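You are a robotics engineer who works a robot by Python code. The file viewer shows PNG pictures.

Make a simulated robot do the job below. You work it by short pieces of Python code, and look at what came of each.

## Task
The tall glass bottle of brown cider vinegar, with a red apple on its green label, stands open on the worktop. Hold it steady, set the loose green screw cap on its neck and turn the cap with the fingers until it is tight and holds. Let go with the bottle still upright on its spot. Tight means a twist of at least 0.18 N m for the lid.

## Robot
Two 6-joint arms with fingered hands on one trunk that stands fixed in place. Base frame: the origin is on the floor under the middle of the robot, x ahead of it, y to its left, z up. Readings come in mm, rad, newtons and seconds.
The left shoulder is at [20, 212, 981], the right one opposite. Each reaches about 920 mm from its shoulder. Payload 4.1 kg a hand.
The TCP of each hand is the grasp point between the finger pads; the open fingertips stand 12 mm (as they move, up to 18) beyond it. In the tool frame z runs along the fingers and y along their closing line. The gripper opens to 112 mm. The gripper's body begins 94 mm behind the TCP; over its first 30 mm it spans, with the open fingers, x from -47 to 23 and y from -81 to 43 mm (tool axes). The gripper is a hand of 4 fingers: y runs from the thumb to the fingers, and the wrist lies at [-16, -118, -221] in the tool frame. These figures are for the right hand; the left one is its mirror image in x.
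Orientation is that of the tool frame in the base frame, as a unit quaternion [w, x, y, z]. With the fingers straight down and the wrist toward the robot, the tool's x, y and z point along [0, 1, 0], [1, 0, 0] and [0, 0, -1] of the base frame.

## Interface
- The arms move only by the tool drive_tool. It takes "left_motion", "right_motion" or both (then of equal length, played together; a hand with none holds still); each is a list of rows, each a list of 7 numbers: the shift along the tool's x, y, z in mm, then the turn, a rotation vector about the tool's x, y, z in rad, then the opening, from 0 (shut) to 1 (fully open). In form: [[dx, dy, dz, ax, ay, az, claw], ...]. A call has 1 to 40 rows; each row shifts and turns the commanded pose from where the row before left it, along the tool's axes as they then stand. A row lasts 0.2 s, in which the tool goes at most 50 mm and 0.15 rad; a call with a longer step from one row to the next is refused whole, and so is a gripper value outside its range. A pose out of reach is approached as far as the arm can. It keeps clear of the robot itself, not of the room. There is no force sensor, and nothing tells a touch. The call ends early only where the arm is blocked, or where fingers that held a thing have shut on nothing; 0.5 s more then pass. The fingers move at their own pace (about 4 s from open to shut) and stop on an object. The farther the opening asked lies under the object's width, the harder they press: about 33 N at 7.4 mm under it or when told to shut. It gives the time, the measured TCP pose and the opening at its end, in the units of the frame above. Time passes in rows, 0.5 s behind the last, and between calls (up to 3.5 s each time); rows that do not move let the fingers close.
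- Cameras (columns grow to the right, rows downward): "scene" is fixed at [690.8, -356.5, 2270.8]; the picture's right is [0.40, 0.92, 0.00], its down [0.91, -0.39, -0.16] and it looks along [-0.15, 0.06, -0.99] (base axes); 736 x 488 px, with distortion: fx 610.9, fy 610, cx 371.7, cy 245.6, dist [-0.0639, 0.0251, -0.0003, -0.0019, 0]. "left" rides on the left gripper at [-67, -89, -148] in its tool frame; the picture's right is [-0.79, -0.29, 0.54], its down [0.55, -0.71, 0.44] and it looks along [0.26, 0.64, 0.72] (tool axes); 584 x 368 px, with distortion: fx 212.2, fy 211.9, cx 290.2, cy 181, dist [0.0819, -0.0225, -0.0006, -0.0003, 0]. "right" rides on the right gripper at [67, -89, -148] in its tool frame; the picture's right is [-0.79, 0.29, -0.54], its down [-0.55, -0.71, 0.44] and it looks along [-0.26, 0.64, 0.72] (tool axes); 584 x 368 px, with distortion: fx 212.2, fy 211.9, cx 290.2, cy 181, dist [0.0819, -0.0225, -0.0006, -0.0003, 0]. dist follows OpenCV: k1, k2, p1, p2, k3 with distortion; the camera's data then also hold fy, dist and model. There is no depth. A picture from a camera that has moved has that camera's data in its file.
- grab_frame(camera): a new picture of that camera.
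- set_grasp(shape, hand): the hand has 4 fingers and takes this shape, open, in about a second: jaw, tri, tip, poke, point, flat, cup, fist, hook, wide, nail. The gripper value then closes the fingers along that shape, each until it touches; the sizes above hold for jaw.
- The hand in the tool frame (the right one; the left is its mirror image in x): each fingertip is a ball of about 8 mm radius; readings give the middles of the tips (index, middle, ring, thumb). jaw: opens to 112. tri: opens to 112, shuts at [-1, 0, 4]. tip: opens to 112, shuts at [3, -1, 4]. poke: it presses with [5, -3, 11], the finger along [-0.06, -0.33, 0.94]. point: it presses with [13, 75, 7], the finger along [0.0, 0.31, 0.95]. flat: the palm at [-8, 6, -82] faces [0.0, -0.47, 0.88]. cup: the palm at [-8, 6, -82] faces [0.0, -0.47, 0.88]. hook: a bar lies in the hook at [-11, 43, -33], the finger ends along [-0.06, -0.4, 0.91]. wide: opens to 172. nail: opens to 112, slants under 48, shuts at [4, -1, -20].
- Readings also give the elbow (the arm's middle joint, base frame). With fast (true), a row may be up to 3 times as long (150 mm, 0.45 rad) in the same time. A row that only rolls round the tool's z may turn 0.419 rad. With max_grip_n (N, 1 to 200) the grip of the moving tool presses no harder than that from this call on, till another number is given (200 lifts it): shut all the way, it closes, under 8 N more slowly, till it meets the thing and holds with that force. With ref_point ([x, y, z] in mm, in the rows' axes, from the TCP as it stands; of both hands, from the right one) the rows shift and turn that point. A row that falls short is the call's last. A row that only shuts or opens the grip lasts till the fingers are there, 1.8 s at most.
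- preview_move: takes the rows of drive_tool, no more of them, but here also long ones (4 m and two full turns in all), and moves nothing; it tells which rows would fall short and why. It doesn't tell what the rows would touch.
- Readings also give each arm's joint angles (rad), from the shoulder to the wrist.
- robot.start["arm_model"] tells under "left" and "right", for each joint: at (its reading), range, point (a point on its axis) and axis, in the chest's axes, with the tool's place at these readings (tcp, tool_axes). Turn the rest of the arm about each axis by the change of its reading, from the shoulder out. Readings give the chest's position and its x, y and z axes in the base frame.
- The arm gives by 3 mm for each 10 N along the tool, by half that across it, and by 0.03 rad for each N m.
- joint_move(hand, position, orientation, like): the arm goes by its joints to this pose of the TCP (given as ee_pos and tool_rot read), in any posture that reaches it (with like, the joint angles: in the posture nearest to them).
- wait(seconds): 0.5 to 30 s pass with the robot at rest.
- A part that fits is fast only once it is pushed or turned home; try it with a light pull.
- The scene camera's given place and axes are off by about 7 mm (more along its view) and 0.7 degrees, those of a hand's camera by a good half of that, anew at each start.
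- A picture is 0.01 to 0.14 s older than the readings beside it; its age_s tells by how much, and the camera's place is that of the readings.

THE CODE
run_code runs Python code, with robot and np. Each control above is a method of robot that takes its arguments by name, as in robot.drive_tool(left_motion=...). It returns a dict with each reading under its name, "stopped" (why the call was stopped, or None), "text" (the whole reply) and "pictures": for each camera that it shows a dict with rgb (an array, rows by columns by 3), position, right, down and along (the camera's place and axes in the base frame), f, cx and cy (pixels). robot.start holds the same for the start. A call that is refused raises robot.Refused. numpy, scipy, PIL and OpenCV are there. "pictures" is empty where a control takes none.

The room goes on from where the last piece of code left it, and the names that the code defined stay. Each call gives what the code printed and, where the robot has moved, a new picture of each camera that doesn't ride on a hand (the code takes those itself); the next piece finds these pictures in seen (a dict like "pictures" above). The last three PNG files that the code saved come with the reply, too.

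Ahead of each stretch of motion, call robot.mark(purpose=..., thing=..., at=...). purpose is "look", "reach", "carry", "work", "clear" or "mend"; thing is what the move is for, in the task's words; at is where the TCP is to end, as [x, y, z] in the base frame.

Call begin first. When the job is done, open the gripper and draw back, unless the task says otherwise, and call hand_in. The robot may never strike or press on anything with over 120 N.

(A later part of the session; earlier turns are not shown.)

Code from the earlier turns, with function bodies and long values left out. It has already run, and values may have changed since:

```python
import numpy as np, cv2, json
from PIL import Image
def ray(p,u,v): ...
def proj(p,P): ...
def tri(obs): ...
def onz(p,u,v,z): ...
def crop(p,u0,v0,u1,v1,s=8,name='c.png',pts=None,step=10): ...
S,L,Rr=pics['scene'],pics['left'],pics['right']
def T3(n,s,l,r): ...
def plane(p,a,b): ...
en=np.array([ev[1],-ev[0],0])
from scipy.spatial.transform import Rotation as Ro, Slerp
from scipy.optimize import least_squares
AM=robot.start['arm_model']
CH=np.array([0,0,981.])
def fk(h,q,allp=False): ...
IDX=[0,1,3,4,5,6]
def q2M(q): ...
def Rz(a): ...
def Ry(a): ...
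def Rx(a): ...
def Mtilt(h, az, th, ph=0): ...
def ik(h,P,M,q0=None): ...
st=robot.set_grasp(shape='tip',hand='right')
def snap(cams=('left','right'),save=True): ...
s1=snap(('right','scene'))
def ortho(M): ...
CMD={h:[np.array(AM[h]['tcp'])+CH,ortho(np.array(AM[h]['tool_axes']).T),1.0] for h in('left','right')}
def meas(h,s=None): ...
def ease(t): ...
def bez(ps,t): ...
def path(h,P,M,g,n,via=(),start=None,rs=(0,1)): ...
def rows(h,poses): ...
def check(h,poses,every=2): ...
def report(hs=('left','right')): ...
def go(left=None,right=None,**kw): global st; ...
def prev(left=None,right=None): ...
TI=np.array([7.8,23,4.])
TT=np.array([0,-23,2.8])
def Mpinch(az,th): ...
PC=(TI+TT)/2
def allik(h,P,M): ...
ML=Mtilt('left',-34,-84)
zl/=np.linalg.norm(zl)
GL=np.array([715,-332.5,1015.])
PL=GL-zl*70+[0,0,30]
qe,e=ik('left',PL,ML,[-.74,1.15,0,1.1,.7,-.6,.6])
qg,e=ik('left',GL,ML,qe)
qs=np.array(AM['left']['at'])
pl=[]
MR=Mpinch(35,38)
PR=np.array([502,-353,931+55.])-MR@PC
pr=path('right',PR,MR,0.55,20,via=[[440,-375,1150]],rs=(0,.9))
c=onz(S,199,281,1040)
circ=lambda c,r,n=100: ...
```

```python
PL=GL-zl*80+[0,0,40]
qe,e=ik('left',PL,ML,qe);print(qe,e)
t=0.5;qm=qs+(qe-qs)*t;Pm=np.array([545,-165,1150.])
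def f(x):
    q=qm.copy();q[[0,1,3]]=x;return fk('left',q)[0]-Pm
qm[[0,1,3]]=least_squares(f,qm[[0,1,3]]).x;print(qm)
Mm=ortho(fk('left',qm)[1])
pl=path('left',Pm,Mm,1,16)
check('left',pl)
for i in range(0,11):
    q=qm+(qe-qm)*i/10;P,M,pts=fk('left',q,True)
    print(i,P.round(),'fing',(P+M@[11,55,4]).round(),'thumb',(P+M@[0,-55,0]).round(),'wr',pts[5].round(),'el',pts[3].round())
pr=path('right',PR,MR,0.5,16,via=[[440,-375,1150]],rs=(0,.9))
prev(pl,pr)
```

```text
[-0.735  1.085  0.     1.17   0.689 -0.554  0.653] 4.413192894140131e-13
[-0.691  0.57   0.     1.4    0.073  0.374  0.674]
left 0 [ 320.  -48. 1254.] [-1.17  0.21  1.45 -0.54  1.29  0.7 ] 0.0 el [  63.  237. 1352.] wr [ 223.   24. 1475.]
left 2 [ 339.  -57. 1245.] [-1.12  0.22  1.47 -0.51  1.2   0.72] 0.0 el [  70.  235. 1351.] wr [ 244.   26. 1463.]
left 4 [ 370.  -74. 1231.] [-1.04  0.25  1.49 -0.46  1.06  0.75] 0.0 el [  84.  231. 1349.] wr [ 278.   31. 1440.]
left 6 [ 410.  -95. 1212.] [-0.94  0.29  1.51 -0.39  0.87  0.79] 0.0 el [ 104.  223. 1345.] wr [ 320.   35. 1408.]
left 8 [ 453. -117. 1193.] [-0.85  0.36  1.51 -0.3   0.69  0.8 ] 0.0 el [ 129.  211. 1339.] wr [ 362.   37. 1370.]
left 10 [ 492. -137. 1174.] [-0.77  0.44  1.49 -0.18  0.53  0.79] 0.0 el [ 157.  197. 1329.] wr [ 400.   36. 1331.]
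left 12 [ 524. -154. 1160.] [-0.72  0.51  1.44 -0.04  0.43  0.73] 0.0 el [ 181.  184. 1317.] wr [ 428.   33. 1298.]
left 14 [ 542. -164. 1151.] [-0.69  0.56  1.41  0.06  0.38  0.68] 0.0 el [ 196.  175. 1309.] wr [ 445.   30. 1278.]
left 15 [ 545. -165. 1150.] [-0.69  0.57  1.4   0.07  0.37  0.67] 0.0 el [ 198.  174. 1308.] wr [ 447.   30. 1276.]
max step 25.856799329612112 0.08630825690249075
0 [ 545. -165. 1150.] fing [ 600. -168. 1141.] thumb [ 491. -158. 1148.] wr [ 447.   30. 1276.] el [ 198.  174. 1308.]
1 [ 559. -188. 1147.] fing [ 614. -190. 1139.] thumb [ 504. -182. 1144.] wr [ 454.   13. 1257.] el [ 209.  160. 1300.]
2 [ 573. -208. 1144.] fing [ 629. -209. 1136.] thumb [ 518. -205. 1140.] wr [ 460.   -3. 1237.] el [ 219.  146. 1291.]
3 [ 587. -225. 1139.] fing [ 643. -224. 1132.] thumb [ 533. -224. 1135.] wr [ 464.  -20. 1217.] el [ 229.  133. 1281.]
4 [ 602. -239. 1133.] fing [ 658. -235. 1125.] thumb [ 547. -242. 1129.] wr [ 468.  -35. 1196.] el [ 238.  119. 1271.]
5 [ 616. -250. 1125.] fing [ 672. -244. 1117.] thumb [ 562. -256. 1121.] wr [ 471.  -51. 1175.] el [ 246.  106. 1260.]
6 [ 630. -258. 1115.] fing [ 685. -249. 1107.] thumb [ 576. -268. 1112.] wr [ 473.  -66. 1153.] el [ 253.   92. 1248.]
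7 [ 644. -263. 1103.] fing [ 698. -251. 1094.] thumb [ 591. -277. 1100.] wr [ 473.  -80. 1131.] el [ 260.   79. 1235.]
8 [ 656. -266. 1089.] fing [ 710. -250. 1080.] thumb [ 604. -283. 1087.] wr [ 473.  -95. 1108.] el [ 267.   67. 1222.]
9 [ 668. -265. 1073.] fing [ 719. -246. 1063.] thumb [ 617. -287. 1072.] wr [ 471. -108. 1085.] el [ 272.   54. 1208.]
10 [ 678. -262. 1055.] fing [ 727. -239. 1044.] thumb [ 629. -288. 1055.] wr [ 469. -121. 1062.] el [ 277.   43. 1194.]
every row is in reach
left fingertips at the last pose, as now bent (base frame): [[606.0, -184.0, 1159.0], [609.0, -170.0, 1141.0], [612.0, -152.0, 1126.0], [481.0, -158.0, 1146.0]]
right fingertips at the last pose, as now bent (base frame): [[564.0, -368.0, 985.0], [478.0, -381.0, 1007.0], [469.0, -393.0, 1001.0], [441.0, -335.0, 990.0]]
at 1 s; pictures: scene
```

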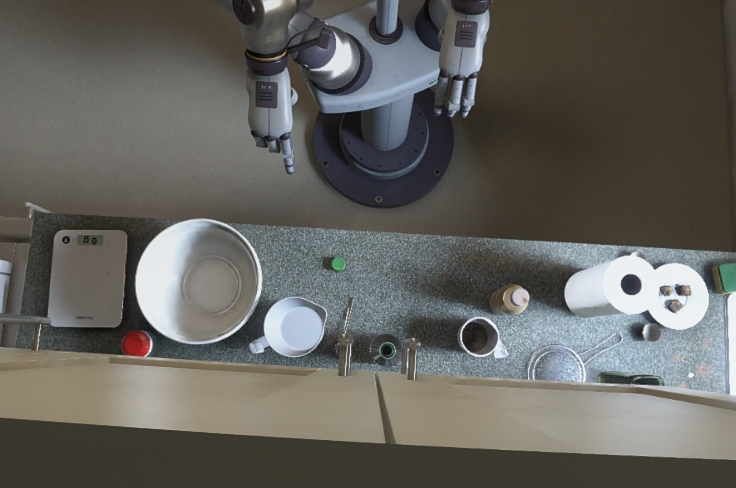

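```python
robot.mark(purpose="reach",thing="green screw cap (right hand) and vinegar bottle (left hand)",at=[float(x) for x in PR])
go(pl,pr)
s2=snap(('scene','left','right'))
```

```text
t 4.5 stopped None
left [ 545.6 -165.1 1151.4] dP [ 0.6 -0.1  1.4] dR(base) [0.004 0.002 0.002] w 111.8 [[-11.6, 62.4, 3.3], [11.1, 64.1, 4.4], [33.9, 63.6, 0.3], [-0.1, -63.8, 2.1]] [-0.695, 0.572, 0.0, 1.393, 0.059, 0.38, 0.691]
right [ 500.3 -359.   987.4] dP [ 0.  -1.1  1.1] dR(base) [-0.003 -0.004 -0.004] w 56.7 [[9.1, 34.9, 5.0], [-11.3, -16.4, -35.5], [-26.9, -20.8, -45.1], [-0.2, -37.0, 3.3]] [0.328, 0.197, 0.0, 1.766, 0.499, 0.515, -0.229]
at 5 s; pictures: scene, scene.png, left.png, right.png
```

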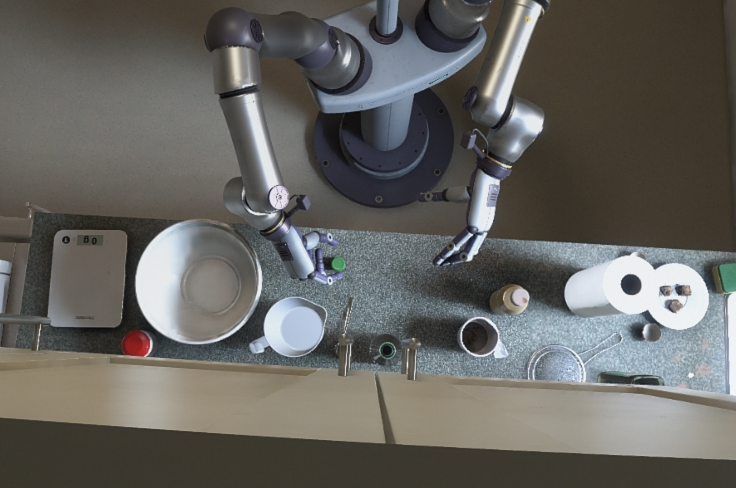

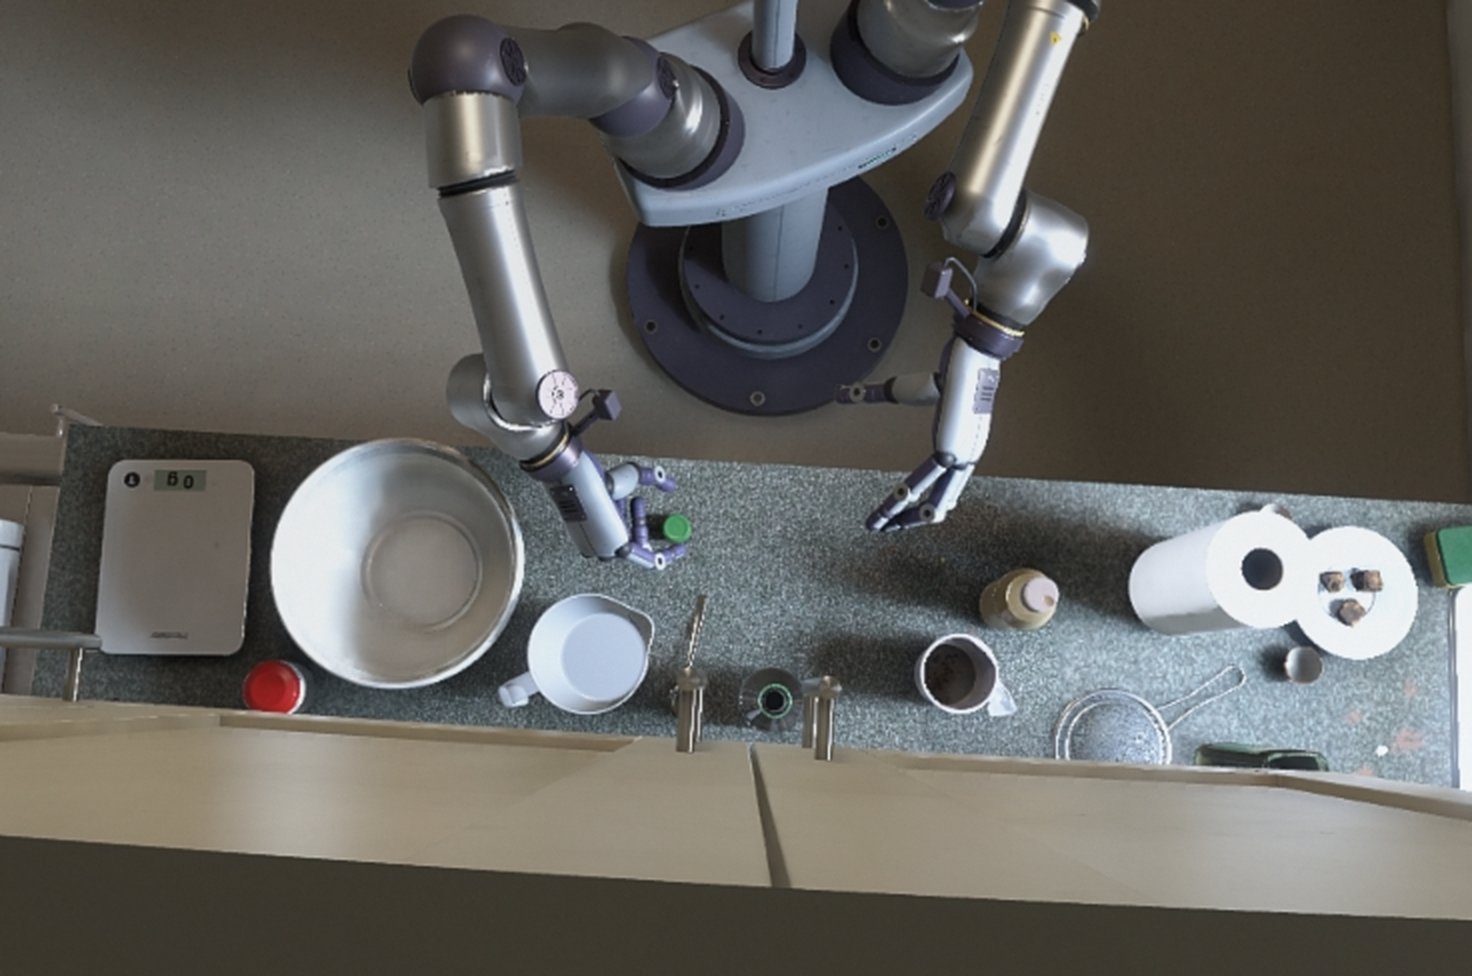

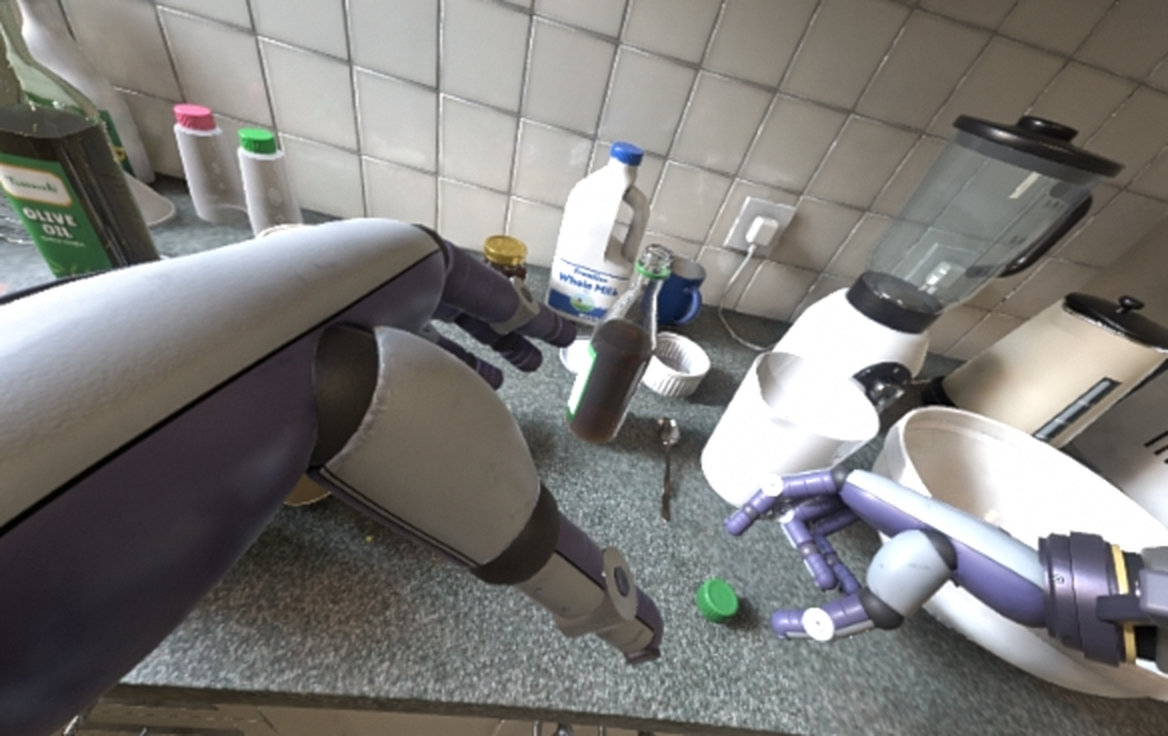

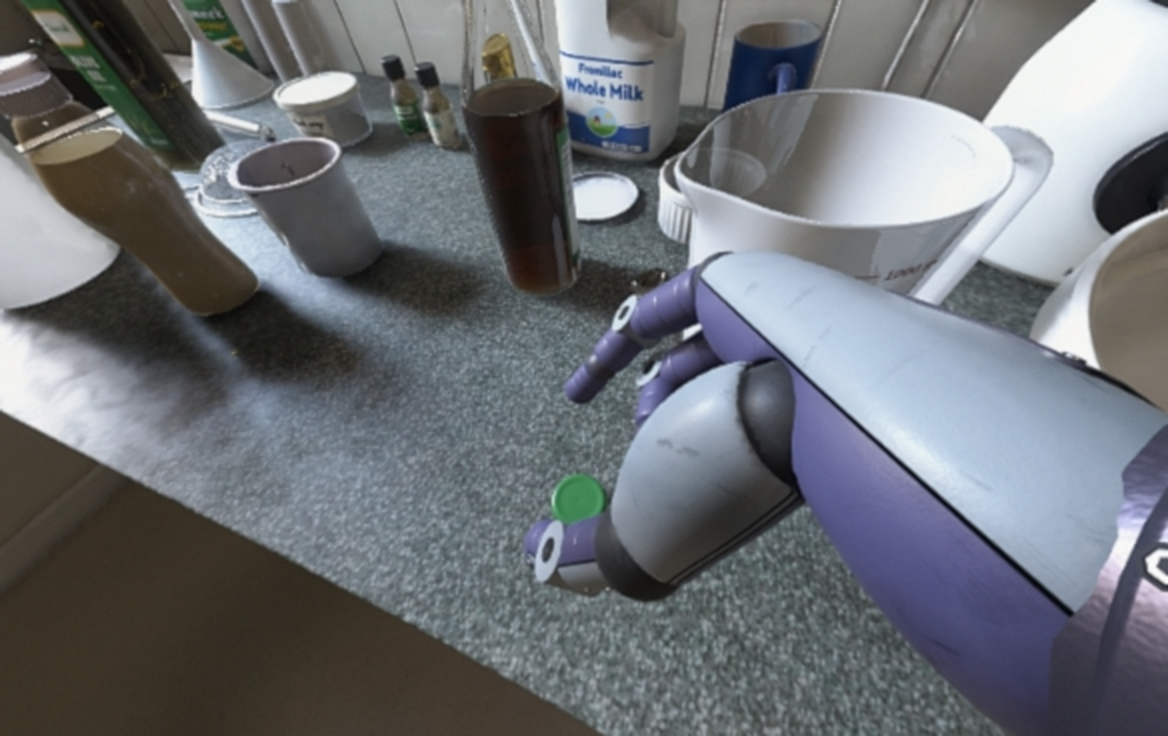

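```python
def axes(h,q):
    m=AM[h];R=np.eye(3);out=[]
    for i in range(7):
        a=np.array(m['axis'][i]);out.append(R@a)
        if np.linalg.norm(a)>0: R=R@Ro.from_rotvec(a/np.linalg.norm(a)*(q[i]-m['at'][i])).as_matrix()
    return np.array(out)
def ring3(c,a,r,n=40):
    a=a/np.linalg.norm(a);u=np.cross(a,[.3,.2,.9]);u/=np.linalg.norm(u);v=np.cross(a,u);t=np.linspace(0,2*np.pi,n,endpoint=False)
    return c+r*(np.outer(np.cos(t),u)+np.outer(np.sin(t),v))
pts=[]
for h in('left','right'):
    q=st[h+'_joint angles'];w=fk(h,q,True)[2][5];a=axes(h,q);print(h,w,a[5],a[6])
    for d in(-70,0,70): pts.append(ring3(w+d*a[5],a[5],40))
    pts.append(w+np.outer(np.arange(0,150,5),a[6]))
pts=np.vstack(pts)
crop(s2['scene'],200,150,360,300,6,'a.png',pts=proj(s2['scene'],pts))
crop(s2['scene'],410,70,570,280,5,'b.png',pts=proj(s2['scene'],pts))
P,M=meas('right');tips=P+np.array(st['right_fingertips'])@M.T;print(tips)
crop(s2['left'],330,220,480,340,7,'c.png',pts=np.r_[proj(s2['left'],tips),proj(s2['left'],circ([502,-353,936],14.7,30))]);
print(axes('left',qg)[5])
```

```text
left [ 446.922   27.804 1277.771] [ 0.622  0.715 -0.319] [-0.535  0.686  0.493]
right [ 352.958 -460.852 1163.304] [0.456 0.574 0.68 ] [ 0.681  0.267 -0.682]
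[[ 536.627 -361.201  986.236]
 [ 476.119 -382.663 1010.032]
 [ 465.67  -398.271 1008.585]
 [ 466.029 -344.668  987.502]]
[ 0.007  0.21  -0.978]
at 5 s; pictures: a.png, b.png, c.png
```

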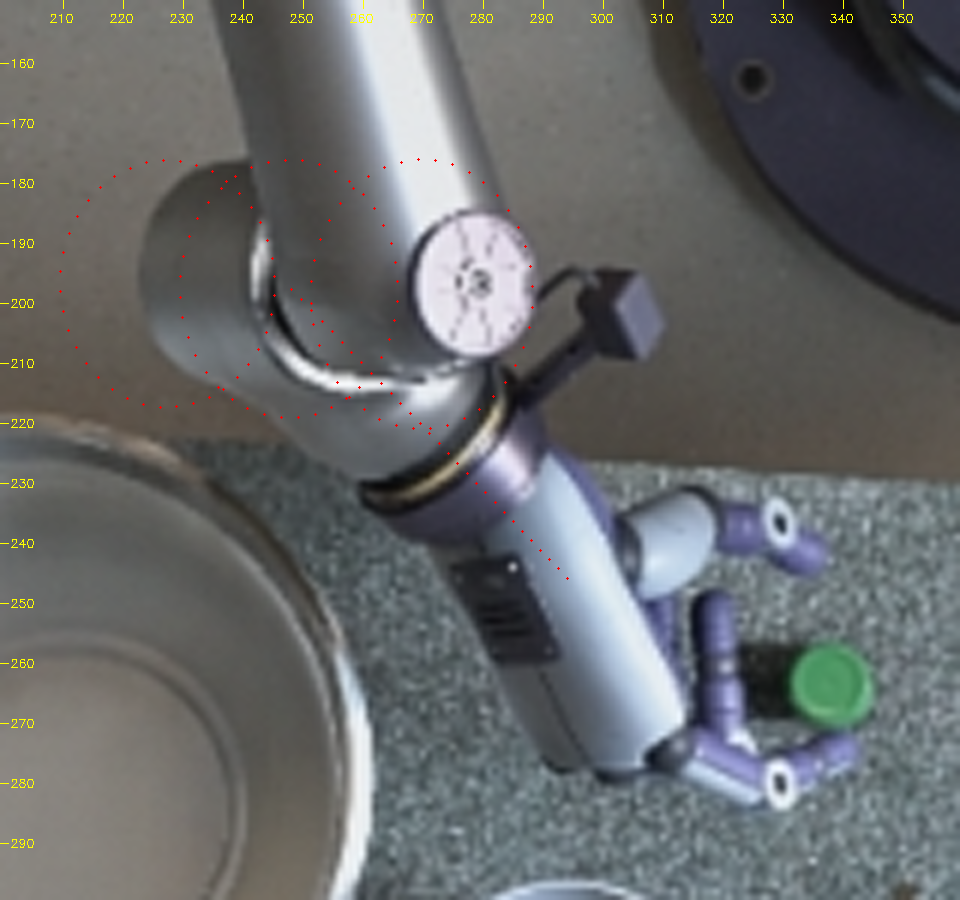

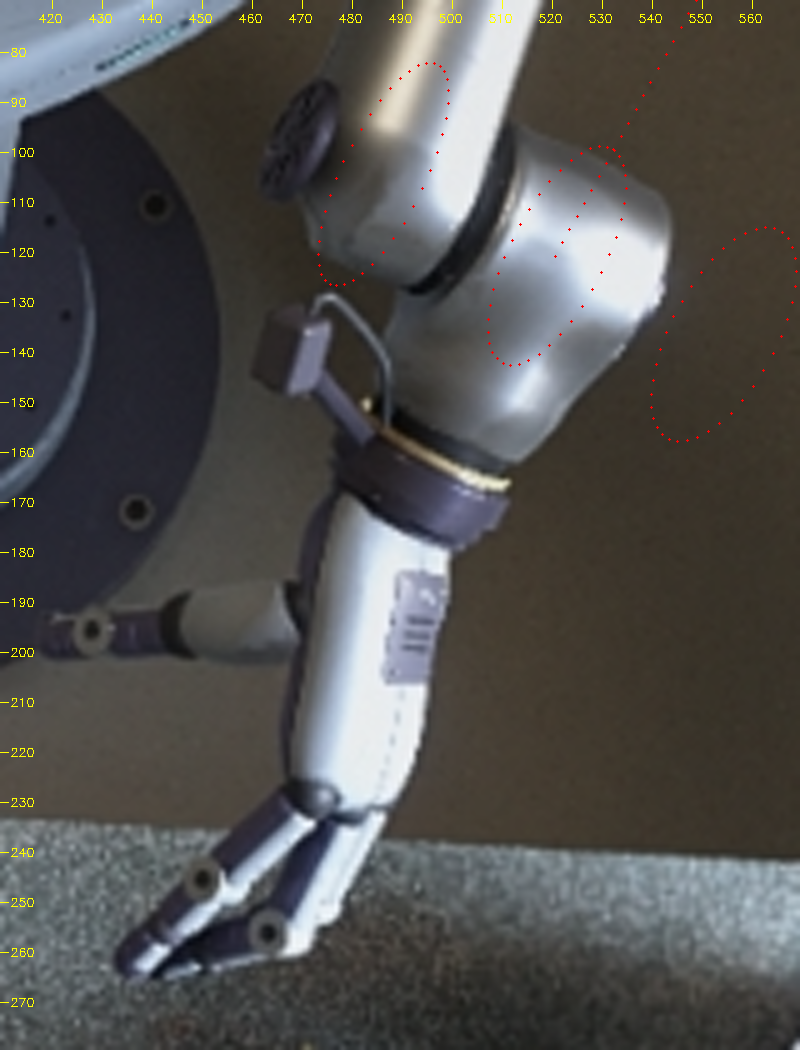

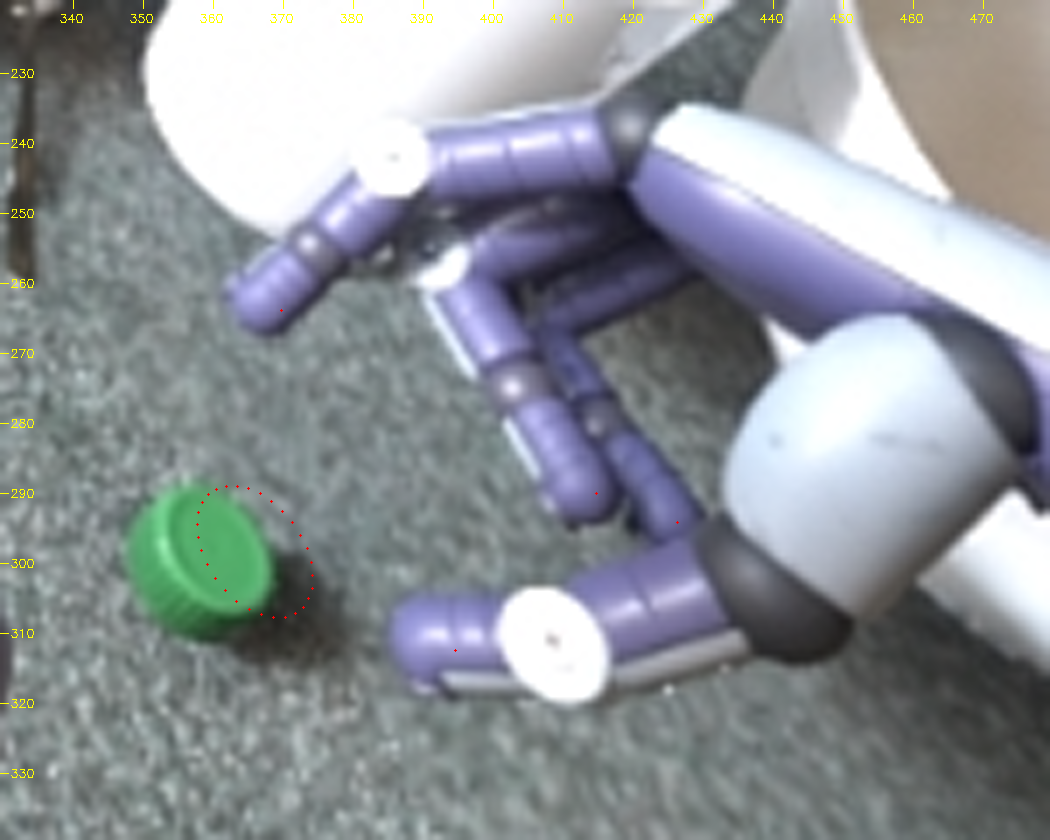

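```python
def sheet(items,name,half=16,s=10,cols=4):
    tiles=[]
    for lab,p,(u,v),*pp in items:
        u=int(round(u));v=int(round(v));im=cv2.copyMakeBorder(p['rgb'],0,60,0,60,cv2.BORDER_CONSTANT)
        u0=max(0,u-half);v0=max(0,v-half)
        c=crop(im,u0,v0,u0+2*half,v0+2*half,s,None,pts=pp[0] if pp else None,step=5)
        cv2.putText(c,lab,(40,c.shape[0]-8),0,.55,(0,255,255),1);tiles.append(c)
    while len(tiles)%cols: tiles.append(np.zeros_like(tiles[0]))
    Image.fromarray(np.vstack([np.hstack(tiles[i:i+cols]) for i in range(0,len(tiles),cols)])).save(name)
def tipsW(h,s):
    P,M=meas(h,s);return P+np.array(s[h+'_fingertips'])@M.T
L2,R2,S2=s2['left'],s2['right'],s2['scene']
tr=tipsW('right',st);tl=tipsW('left',st);tr1=tipsW('right',s1['st'])
it=[]
for lab,p,X in[('R2 idx',R2,tr[0]),('R2 th',R2,tr[3]),('R1 idx',s1['right'],tr1[0]),('R1 th',s1['right'],tr1[3]),('L2 idx',L2,tl[0]),('L2 mid',L2,tl[1]),('L2 th',L2,tl[3]),('S2 Ridx',S2,tr[0]),('S2 Rth',S2,tr[3]),('S2 Lidx',S2,tl[0]),('S2 Lth',S2,tl[3]),('S1 Ridx',s1['scene'],tr1[0])]:
    it.append((lab,p,proj(p,X)[0],np.r_[proj(p,X),proj(p,ring3(X,X-p['position'],8,20))]))
sheet(it,'a.png')
sheet([('cap S',S,(338,263)),('cap L0',L,(379,127)),('cap R0',Rr,(207,185)),('cap L2',L2,(358,300)),('cap R2',R2,(289,250)),('crumb S',S,(471,279)),('crumb L2',L2,(185,269)),('crumb R2',R2,(117,176)),('ring L2',L2,(326,131)),('spoon L2',L2,(333,255)),('crumb R0',Rr,proj(Rr,onz(S,471,279,920))[0]),('crumb L0',L,proj(L,onz(S,471,279,920))[0])],'b.png')
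```

```text
at 5 s; pictures: a.png, b.png
```

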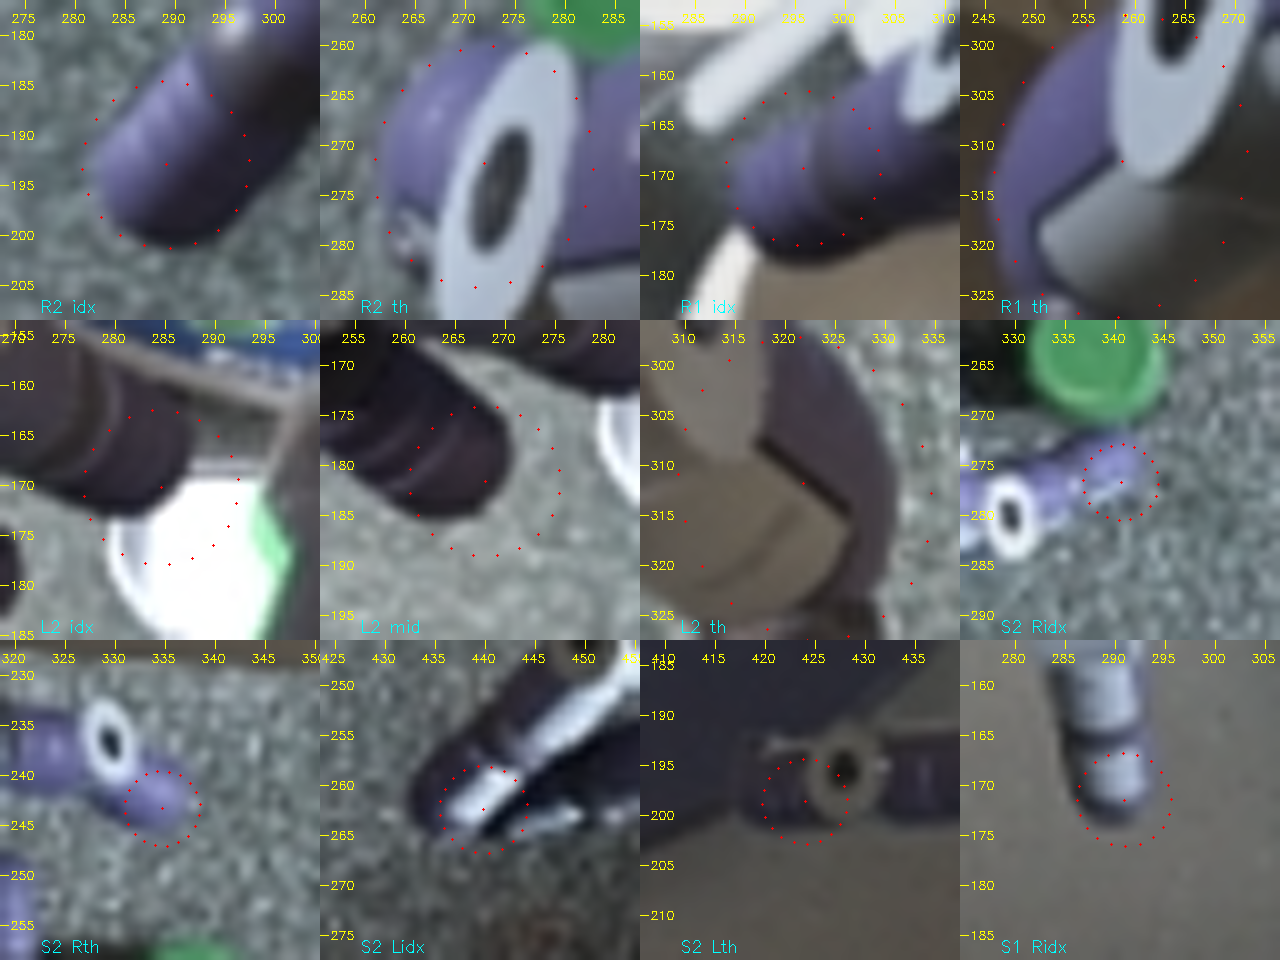

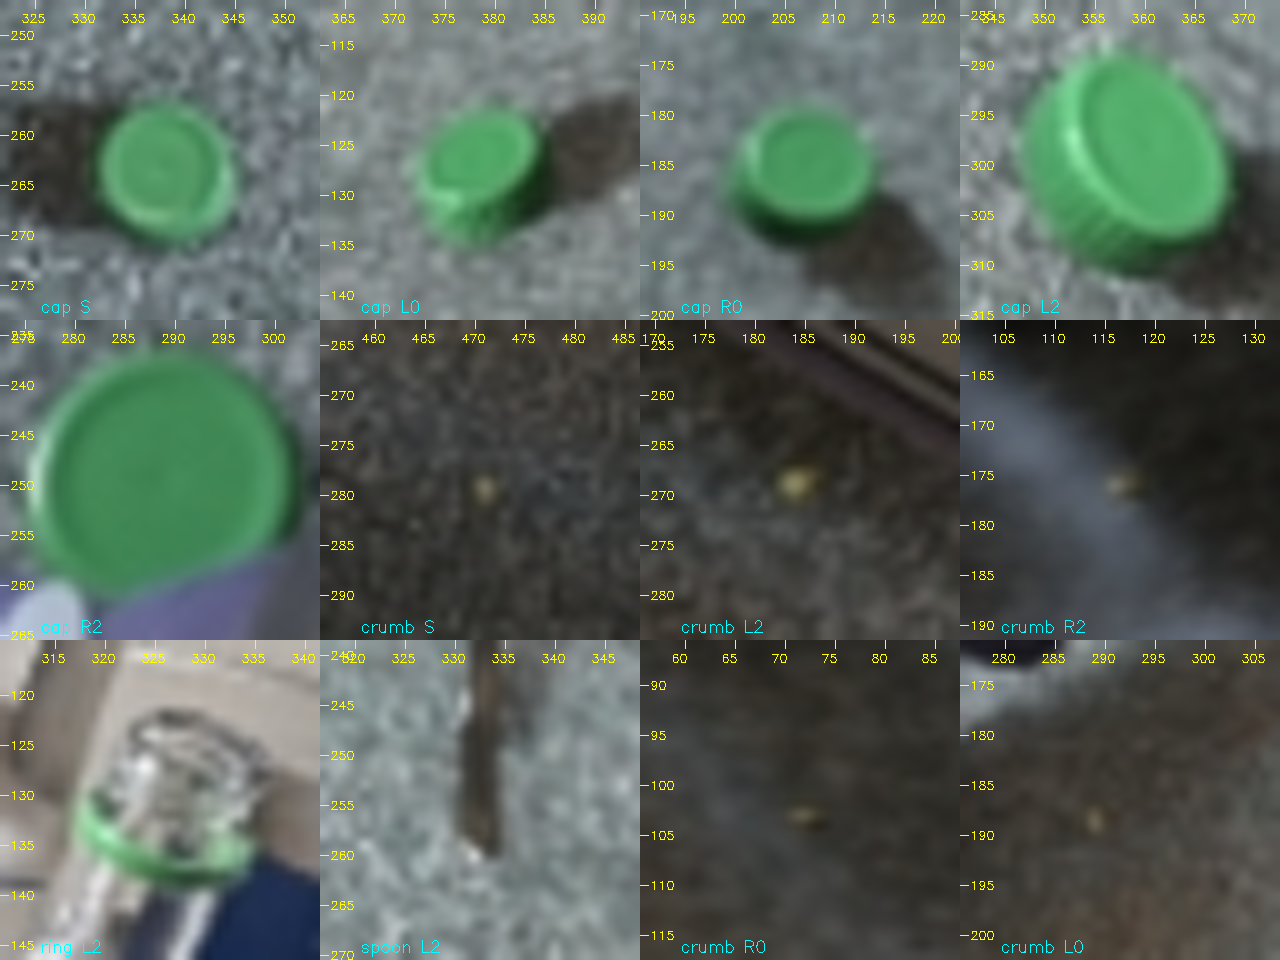

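```python
V={'S':('scene',S),'L0':('left',L),'R0':('right',Rr),'L2':('left',L2),'R2':('right',R2)}
CAL={c:np.zeros(6) for c in('scene','left','right')};PN={}
def cal(p,c,x=None,pn=None):
    x=CAL[c] if x is None else x
    if pn is not None: x=x+pn
    R=ortho(np.array([p['right'],p['down'],p['along']]).T);q=dict(p)
    q['position']=np.array(p['position'])+R@x[:3];R=R@Ro.from_rotvec(x[3:]).as_matrix()
    q['right'],q['down'],q['along']=R.T;return q
def cv_(k): return cal(V[k][1],V[k][0],pn=PN.get(k))
FE={'cap':{'S':(338,263.3),'L0':(378.5,126.2),'R0':(207.3,184.7),'L2':(360.2,298),'R2':(289,249.7)},
    'crumb':{'S':(471,279.3),'L2':(184.1,268.8),'R2':(116.6,176),'R0':(71.9,103.2),'L0':(289,188.5)},
    'ring':{'S':(387.2,350),'L0':(281.7,68.8),'R0':(226,51.5),'L2':(326.1,133.9)}}
KN=[('R2',tr[0],(289.7,193.3),1),('R2',tr[3],(272.5,271.3),1.5),('R0',tr1[0],(296.8,170.3),1),('L2',tl[0],(280.5,165.5),1),('L2',tl[1],(263.5,178),1),
    ('S',tr[0],(339,275),.7),('S',tr[3],(334,242),.7),('S',tl[0],(436.7,261.3),.7),('S',tl[3],(421.7,197.5),.7),('S',tr1[0],(289.3,169.7),.7),
    ('L2',tr[0],(367.2,261.8),1),('L2',tr[3],(391.3,310.8),1),('L2',tr[1],(412.3,288.5),1)]
GR=[];Z0=920.;XF={}
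def BA(verbose=True):
    global Z0
    ks=[k for k in V if k!='S'];fs=list(FE);cs=list(CAL)
    X0=[tri([(cv_(k),*uv) for k,uv in FE[f].items()])[0] for f in fs]
    def un(x):
        C={c:x[6*i:6*i+6]*[1,1,1,1e-3,1e-3,1e-3] for i,c in enumerate(cs)};o=18
        N={k:x[o+6*i:o+6*i+6]*[1,1,1,1e-3,1e-3,1e-3] for i,k in enumerate(ks)};o+=6*len(ks)
        return C,N,{f:x[o+3*i:o+3*i+3] for i,f in enumerate(fs)},x[-1]
    def res(x,pr=False):
        C,N,X,z=un(x);cam={k:cal(V[k][1],V[k][0],C[V[k][0]],N.get(k)) for k in V};r=[]
        r+=list(C['scene']/[5,5,9,.008,.008,.008])
        for c in('left','right'): r+=list(C[c]/[2.5,2.5,3.5,.005,.005,.005])
        for k in ks: r+=list(N[k]/[.5,.5,.5,.001,.001,.001])
        for f in fs:
            for k,uv in FE[f].items():
                e=proj(cam[k],X[f])[0]-uv;r+=list(e/(.6 if f=='ring' else .35))
                if pr: print(f,k,e.round(2),end='; ')
            if pr: print(X[f])
        for k,P,uv,s in KN:
            e=proj(cam[k],P)[0]-uv;r+=list(e/s)
            if pr: print(k,e.round(1),end='; ')
        for a,b,na,nb,sg in GR:
            def hit(k,n):
                p=cam[k];d=n@np.array([p['right'],p['down'],p['along']]);return (p['position']+d*((z-p['position'][2])/d[:,2:3]))[:,:2]
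            e=hit(a,na)-hit(b,nb);r+=list((e/sg).ravel())
            if pr: print('\nG',a,b,len(e),np.median(np.abs(e)).round(2),end='')
        return np.array(r)
    x0=np.r_[np.concatenate([CAL[c]*[1,1,1,1e3,1e3,1e3] for c in cs]),np.zeros(6*len(ks)),np.concatenate(X0),Z0]
    s=least_squares(res,x0,loss='soft_l1',f_scale=1.5);C,N,X,z=un(s.x);CAL.update(C);PN.update(N);XF.update(X)
    if GR: Z0=z
    if verbose: res(s.x,True);print('\n',CAL,Z0)
BA()
Z0=XF['crumb'][2]-1
def orthoimg(p,z,x0=380,x1=860,y0=-520,y1=60):
    xs,ys=np.meshgrid(np.arange(x0,x1),np.arange(y0,y1));P=np.c_[xs.ravel(),ys.ravel(),np.full(xs.size,z)]
    uv=proj(p,P).astype(np.float32);Q=(P-p['position'])@np.array([p['right'],p['down'],p['along']]).T
    uv[(Q[:,2]<=0)|(np.hypot(Q[:,0],Q[:,1])>1.6*Q[:,2])]=-10
    return cv2.remap(p['rgb'],uv[:,0].reshape(xs.shape),uv[:,1].reshape(xs.shape),cv2.INTER_CUBIC)
def nrm(p,P):
    Q=(P-p['position'])@np.array([p['right'],p['down'],p['along']]).T;return Q/Q[:,2:3]
def match(a,b,thr=.5):
    pa,pb=cv_(a),cv_(b);F=[]
    for p in(pa,pb):
        g=np.log(cv2.cvtColor(orthoimg(p,Z0),cv2.COLOR_RGB2GRAY).astype(np.float32)+10);F.append(cv2.GaussianBlur(g,(0,0),1.2)-cv2.GaussianBlur(g,(0,0),4))
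    A=[];Bq=[];w=18;s=6
    for y in range(w+s,F[0].shape[0]-w-s,24):
        for x in range(w+s,F[0].shape[1]-w-s,24):
            t=F[0][y-w:y+w+1,x-w:x+w+1];im=F[1][y-w-s:y+w+s+1,x-w-s:x+w+s+1]
            if t.std()<.008 or im.std()<.008 or np.abs(t).max()>4.2*t.std() or np.abs(im).max()>4.5*im.std() or max(t.std(),im.std())>.11: continue
            c=cv2.matchTemplate(im,t,cv2.TM_CCOEFF_NORMED);j,i=np.unravel_index(c.argmax(),c.shape)
            if c[j,i]<thr or min(i,j)==0 or max(i,j)==2*s: continue
            dx=i-s+.5*(c[j,i-1]-c[j,i+1])/(c[j,i-1]-2*c[j,i]+c[j,i+1]);dy=j-s+.5*(c[j-1,i]-c[j+1,i])/(c[j-1,i]-2*c[j,i]+c[j+1,i])
            P=np.array([380+x,-520+y,Z0])
            if P@en<550: continue
            A.append(P);Bq.append(P+[dx,dy,0])
    if len(A)<4: print(a,b,'few');return None
    A=np.array(A);Bq=np.array(Bq);d=Bq-A;ok=np.linalg.norm(d-np.median(d,0),axis=1)<3
    print(a,b,len(A),ok.sum(),np.median(d,0),d[ok].std(0))
    return (a,b,nrm(pa,A[ok]),nrm(pb,Bq[ok]),.4)
GR=[m for m in(match(*ab) for ab in[('S','L2'),('S','R2'),('L2','R2'),('R0','R2'),('L0','L2'),('R0','S'),('L0','S')]) if m]
BA()
```

```text
cap S [-0.24 -0.04]; cap L0 [-0.03  0.04]; cap R0 [0.38 0.24]; cap L2 [-0.13 -0.19]; cap R2 [-0.23  0.05]; [ 504.238 -353.545  926.585]
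crumb S [0.21 0.03]; crumb L2 [0.29 0.14]; crumb R2 [0.08 0.14]; crumb R0 [-0.19 -0.18]; crumb L0 [-0.13 -0.26]; [654.473 -90.796 909.207]
ring S [ 0.21 -0.  ]; ring L0 [0.17 0.22]; ring R0 [ 0.16 -0.02]; ring L2 [ 0.12 -0.09]; [ 719.741 -331.711 1125.004]
R2 [ 0.4 -0.4]; R2 [ 0.8 -0.5]; R0 [-0.2 -0.5]; L2 [-0.4  0.3]; L2 [-0.4 -0.5]; S [-0.2 -0.1]; S [-0.8 -0.2]; S [ 0.3 -0.3]; S [-0.1  0.2]; S [0.4 0.5]; L2 [-0.   0.7]; L2 [0.7 0.7]; L2 [0.1 0.4]; 
 {'scene': array([ 3.759,  1.823, -9.958, -0.001,  0.   , -0.004]), 'left': array([ 2.775,  3.933,  5.67 , -0.   ,  0.007, -0.003]), 'right': array([-0.384, -0.225, -2.058, -0.   , -0.002, -0.   ])} 920.0
S L2 59 58 [-0.078 -0.24   0.   ] [0.498 0.67  0.   ]
S R2 92 92 [0.141 0.071 0.   ] [0.39 0.51 0.  ]
L2 R2 44 44 [0.258 0.618 0.   ] [0.522 0.952 0.   ]
R0 R2 115 114 [0.4   0.232 0.   ] [0.616 0.343 0.   ]
L0 L2 72 70 [-0.356 -0.785  0.   ] [0.992 0.472 0.   ]
R0 S 133 129 [-0.044  0.223  0.   ] [0.869 0.425 0.   ]
L0 S 133 129 [-0.2   -0.443  0.   ] [0.968 1.006 0.   ]
cap S [-0.27  0.07]; cap L0 [-0.1   0.09]; cap R0 [0.35 0.28]; cap L2 [-0.04 -0.1 ]; cap R2 [-0.25  0.02]; [ 504.399 -353.17   925.897]
crumb S [ 0.32 -0.01]; crumb L2 [0.2 0.1]; crumb R2 [-0.03  0.03]; crumb R0 [0.09 0.05]; crumb L0 [-0.28  0.04]; [654.715 -90.797 911.108]
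ring S [-0.38 -0.13]; ring L0 [-0.35  0.38]; ring R0 [0.02 0.37]; ring L2 [-0.14 -0.49]; [ 719.291 -332.47  1125.542]
R2 [ 0.4 -0.1]; R2 [ 1.2 -0.6]; R0 [-1.  -0.6]; L2 [-2.2 -0.1]; L2 [-2.  -0.7]; S [-0.4 -0.1]; S [-1.1 -0.2]; S [ 0.2 -0.6]; S [-0.3 -0.1]; S [-0.1  0.2]; L2 [0.1 0.5]; L2 [1.1 0.5]; L2 [ 0.5 -0. ]; 
G S L2 58 0.11
G S R2 92 0.08
G L2 R2 44 0.12
G R0 R2 114 0.12
G L0 L2 70 0.19
G R0 S 129 0.1
G L0 S 129 0.15
 {'scene': array([ 4.335,  4.242, -8.714,  0.001,  0.   , -0.003]), 'left': array([5.483, 4.691, 6.387, 0.003, 0.002, 0.003]), 'right': array([ 0.214, -0.865, -3.487, -0.003, -0.003,  0.004])} 909.1459241304981
at 5 s; pictures: none, as the robot has not moved
```

```python
for az,th in((-34,-84),(-38,-86),(-40,-88)):
    ML=Mtilt('left',az,th);zl=ML[:,2].copy();zl[2]=0;zl/=np.linalg.norm(zl)
    for dz in(0,6):
        GL=np.array([719.5,-332.3,1010.])+zl*dz
        qg,e=ik('left',GL,ML,qg);print(az,th,dz,qg,e,fk('left',qg,True)[2][5])
p=cv_('R2');pp=cv_('L2')
cs=lambda p:np.vstack([proj(p,circ([719.5,-332.3,z],31,50)) for z in(909,1010,1045)])
crop(R2,200,0,320,160,6,'a.png',pts=cs(p));crop(L2,260,110,360,230,8,'b.png',pts=cs(pp))
print(tri([(cv_('S'),479,336),(cv_('R0'),115.5,43),(p,143,82)]))
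for th in(36,38,40,45,50):
    ok=[]
    for az in range(-70,50,2):
        M=Mpinch(az,th);P=np.array([719.4,-332.3,1140])-M@PC
        q,e=ik('right',P,M,[0,.7,0,.8,-.6-az*-.015,1.1,1.3-az*.025])
        if e<.05: ok.append(az)
    print(th,ok[0],ok[-1])
```

```text
-34 -84 0 [-0.71   1.428  0.     0.513  1.185 -0.344  0.095] 2.4057531407658327e-13 [ 511.085 -191.646 1016.733]
-34 -84 6 [-0.701  1.462  0.     0.427  1.318 -0.319 -0.049] 2.9477677886626964e-13 [ 513.899 -196.942 1016.727]
-38 -86 0 [-0.704  1.425  0.     0.563  0.905 -0.303  0.388] 1.891900444847139e-12 [ 521.325 -177.414 1008.993]
-38 -86 6 [-0.696  1.457  0.     0.473  1.054 -0.263  0.23 ] 3.2877008114031185e-13 [ 523.765 -182.89  1008.988]
-40 -88 0 [-0.705  1.431  0.     0.607  0.658 -0.322  0.654] 3.222866370273389e-13 [ 526.955 -170.706 1001.251]
-40 -88 6 [-0.701  1.463  0.     0.516  0.774 -0.276  0.53 ] 4.690506183893446e-13 [ 529.201 -176.265 1001.249]
(array([ 772.277, -141.831,  996.557]), [array([0.2, 0.1]), array([0.4, 0.4]), array([-0.5, -0.2])])
36 -48 20
38 -50 24
40 -52 26
45 -56 30
50 -60 34
at 5 s; pictures: a.png, b.png
```

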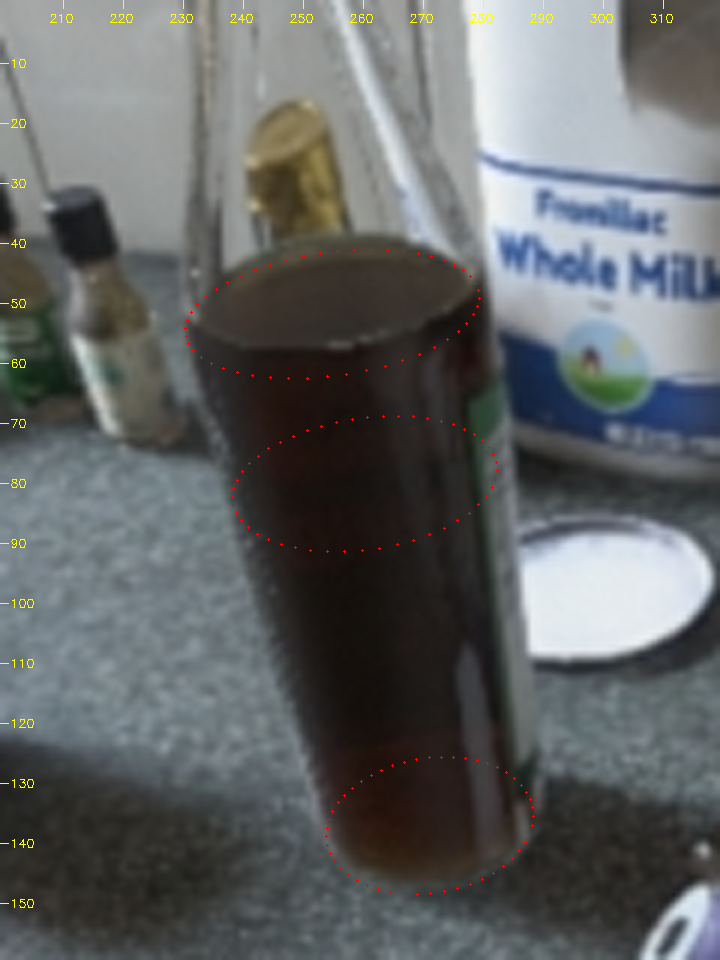

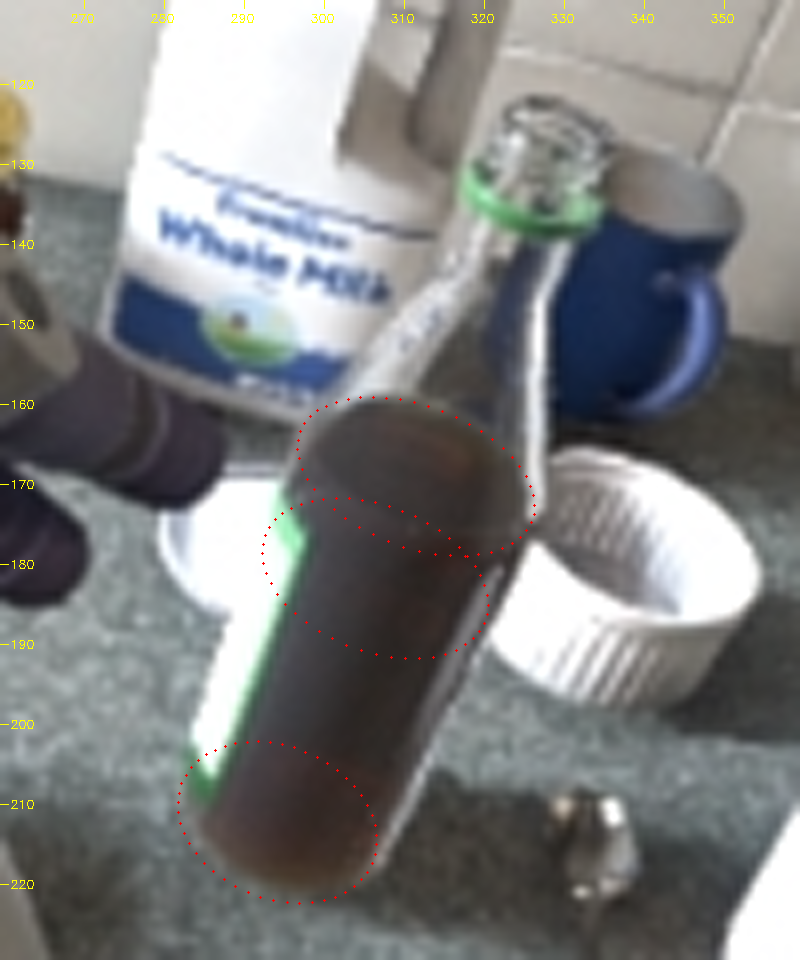

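```python
ML=Mtilt('left',-38,-87);zl=ML[:,2].copy();zl[2]=0;zl/=np.linalg.norm(zl)
GL=np.array([719.5,-332.3,1010.])+zl*2
PL=GL-zl*80+[0,0,35]
qe,e=ik('left',PL,ML,qe);print(qe,e)
q0=np.array(st['left_joint angles'])
for i in range(0,11,2):
    q=q0+(qe-q0)*i/10;P,M,pts=fk('left',q,True)
    print(i,P.round(),'fing',(P+M@[11,55,4]).round(),'thumb',(P+M@[0,-55,0]).round(),'wr',pts[5].round())
def M2q(M):
    q=Ro.from_matrix(M).as_quat();return [float(q[3]),*map(float,q[:3])]
robot.mark(purpose="reach",thing="vinegar bottle",at=[float(x) for x in GL])
st=robot.joint_move(hand='left',position=[float(x) for x in PL],orientation=M2q(ML),like=[float(x) for x in qe])
CMD['left']=[PL,ML,1.0];report()
s3=snap(('scene','left','right'))
```

```text
[-0.697  1.122  0.     1.192  0.425 -0.573  0.912] 1.999861280114467e-13
0 [ 545. -166. 1152.] fing [ 601. -170. 1143.] thumb [ 491. -159. 1150.] wr [ 447.   28. 1278.]
2 [ 579. -205. 1139.] fing [ 635. -205. 1131.] thumb [ 524. -203. 1136.] wr [ 464.   -4. 1236.]
4 [ 611. -235. 1123.] fing [ 667. -230. 1115.] thumb [ 556. -238. 1120.] wr [ 477.  -33. 1191.]
6 [ 641. -254. 1102.] fing [ 696. -245. 1093.] thumb [ 587. -263. 1099.] wr [ 486.  -60. 1143.]
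8 [ 667. -262. 1076.] fing [ 721. -248. 1066.] thumb [ 614. -278. 1075.] wr [ 490.  -85. 1092.]
10 [ 688. -261. 1045.] fing [ 739. -242. 1034.] thumb [ 638. -283. 1045.] wr [ 490. -106. 1040.]
t 6.4 stopped None
left [ 687.7 -260.7 1043.7] dP [-0.1  0.3 -1.3] dR(base) [-0.003  0.001 -0.003] w 111.8 [[-11.6, 62.4, 3.3], [11.1, 64.1, 4.4], [33.9, 63.6, 0.3], [-0.1, -63.8, 2.1]] [-0.696, 1.121, 0.0, 1.194, 0.421, -0.574, 0.918]
right [ 500.2 -359.2  987.5] dP [-0.1 -1.3  1.2] dR(base) [-0.003 -0.004 -0.004] w 56.7 [[9.1, 34.9, 5.0], [-11.3, -16.4, -35.5], [-26.9, -20.8, -45.1], [-0.2, -37.0, 3.3]] [0.328, 0.197, 0.0, 1.766, 0.499, 0.515, -0.227]
at 6 s; pictures: scene, scene.png, left.png, right.png
```

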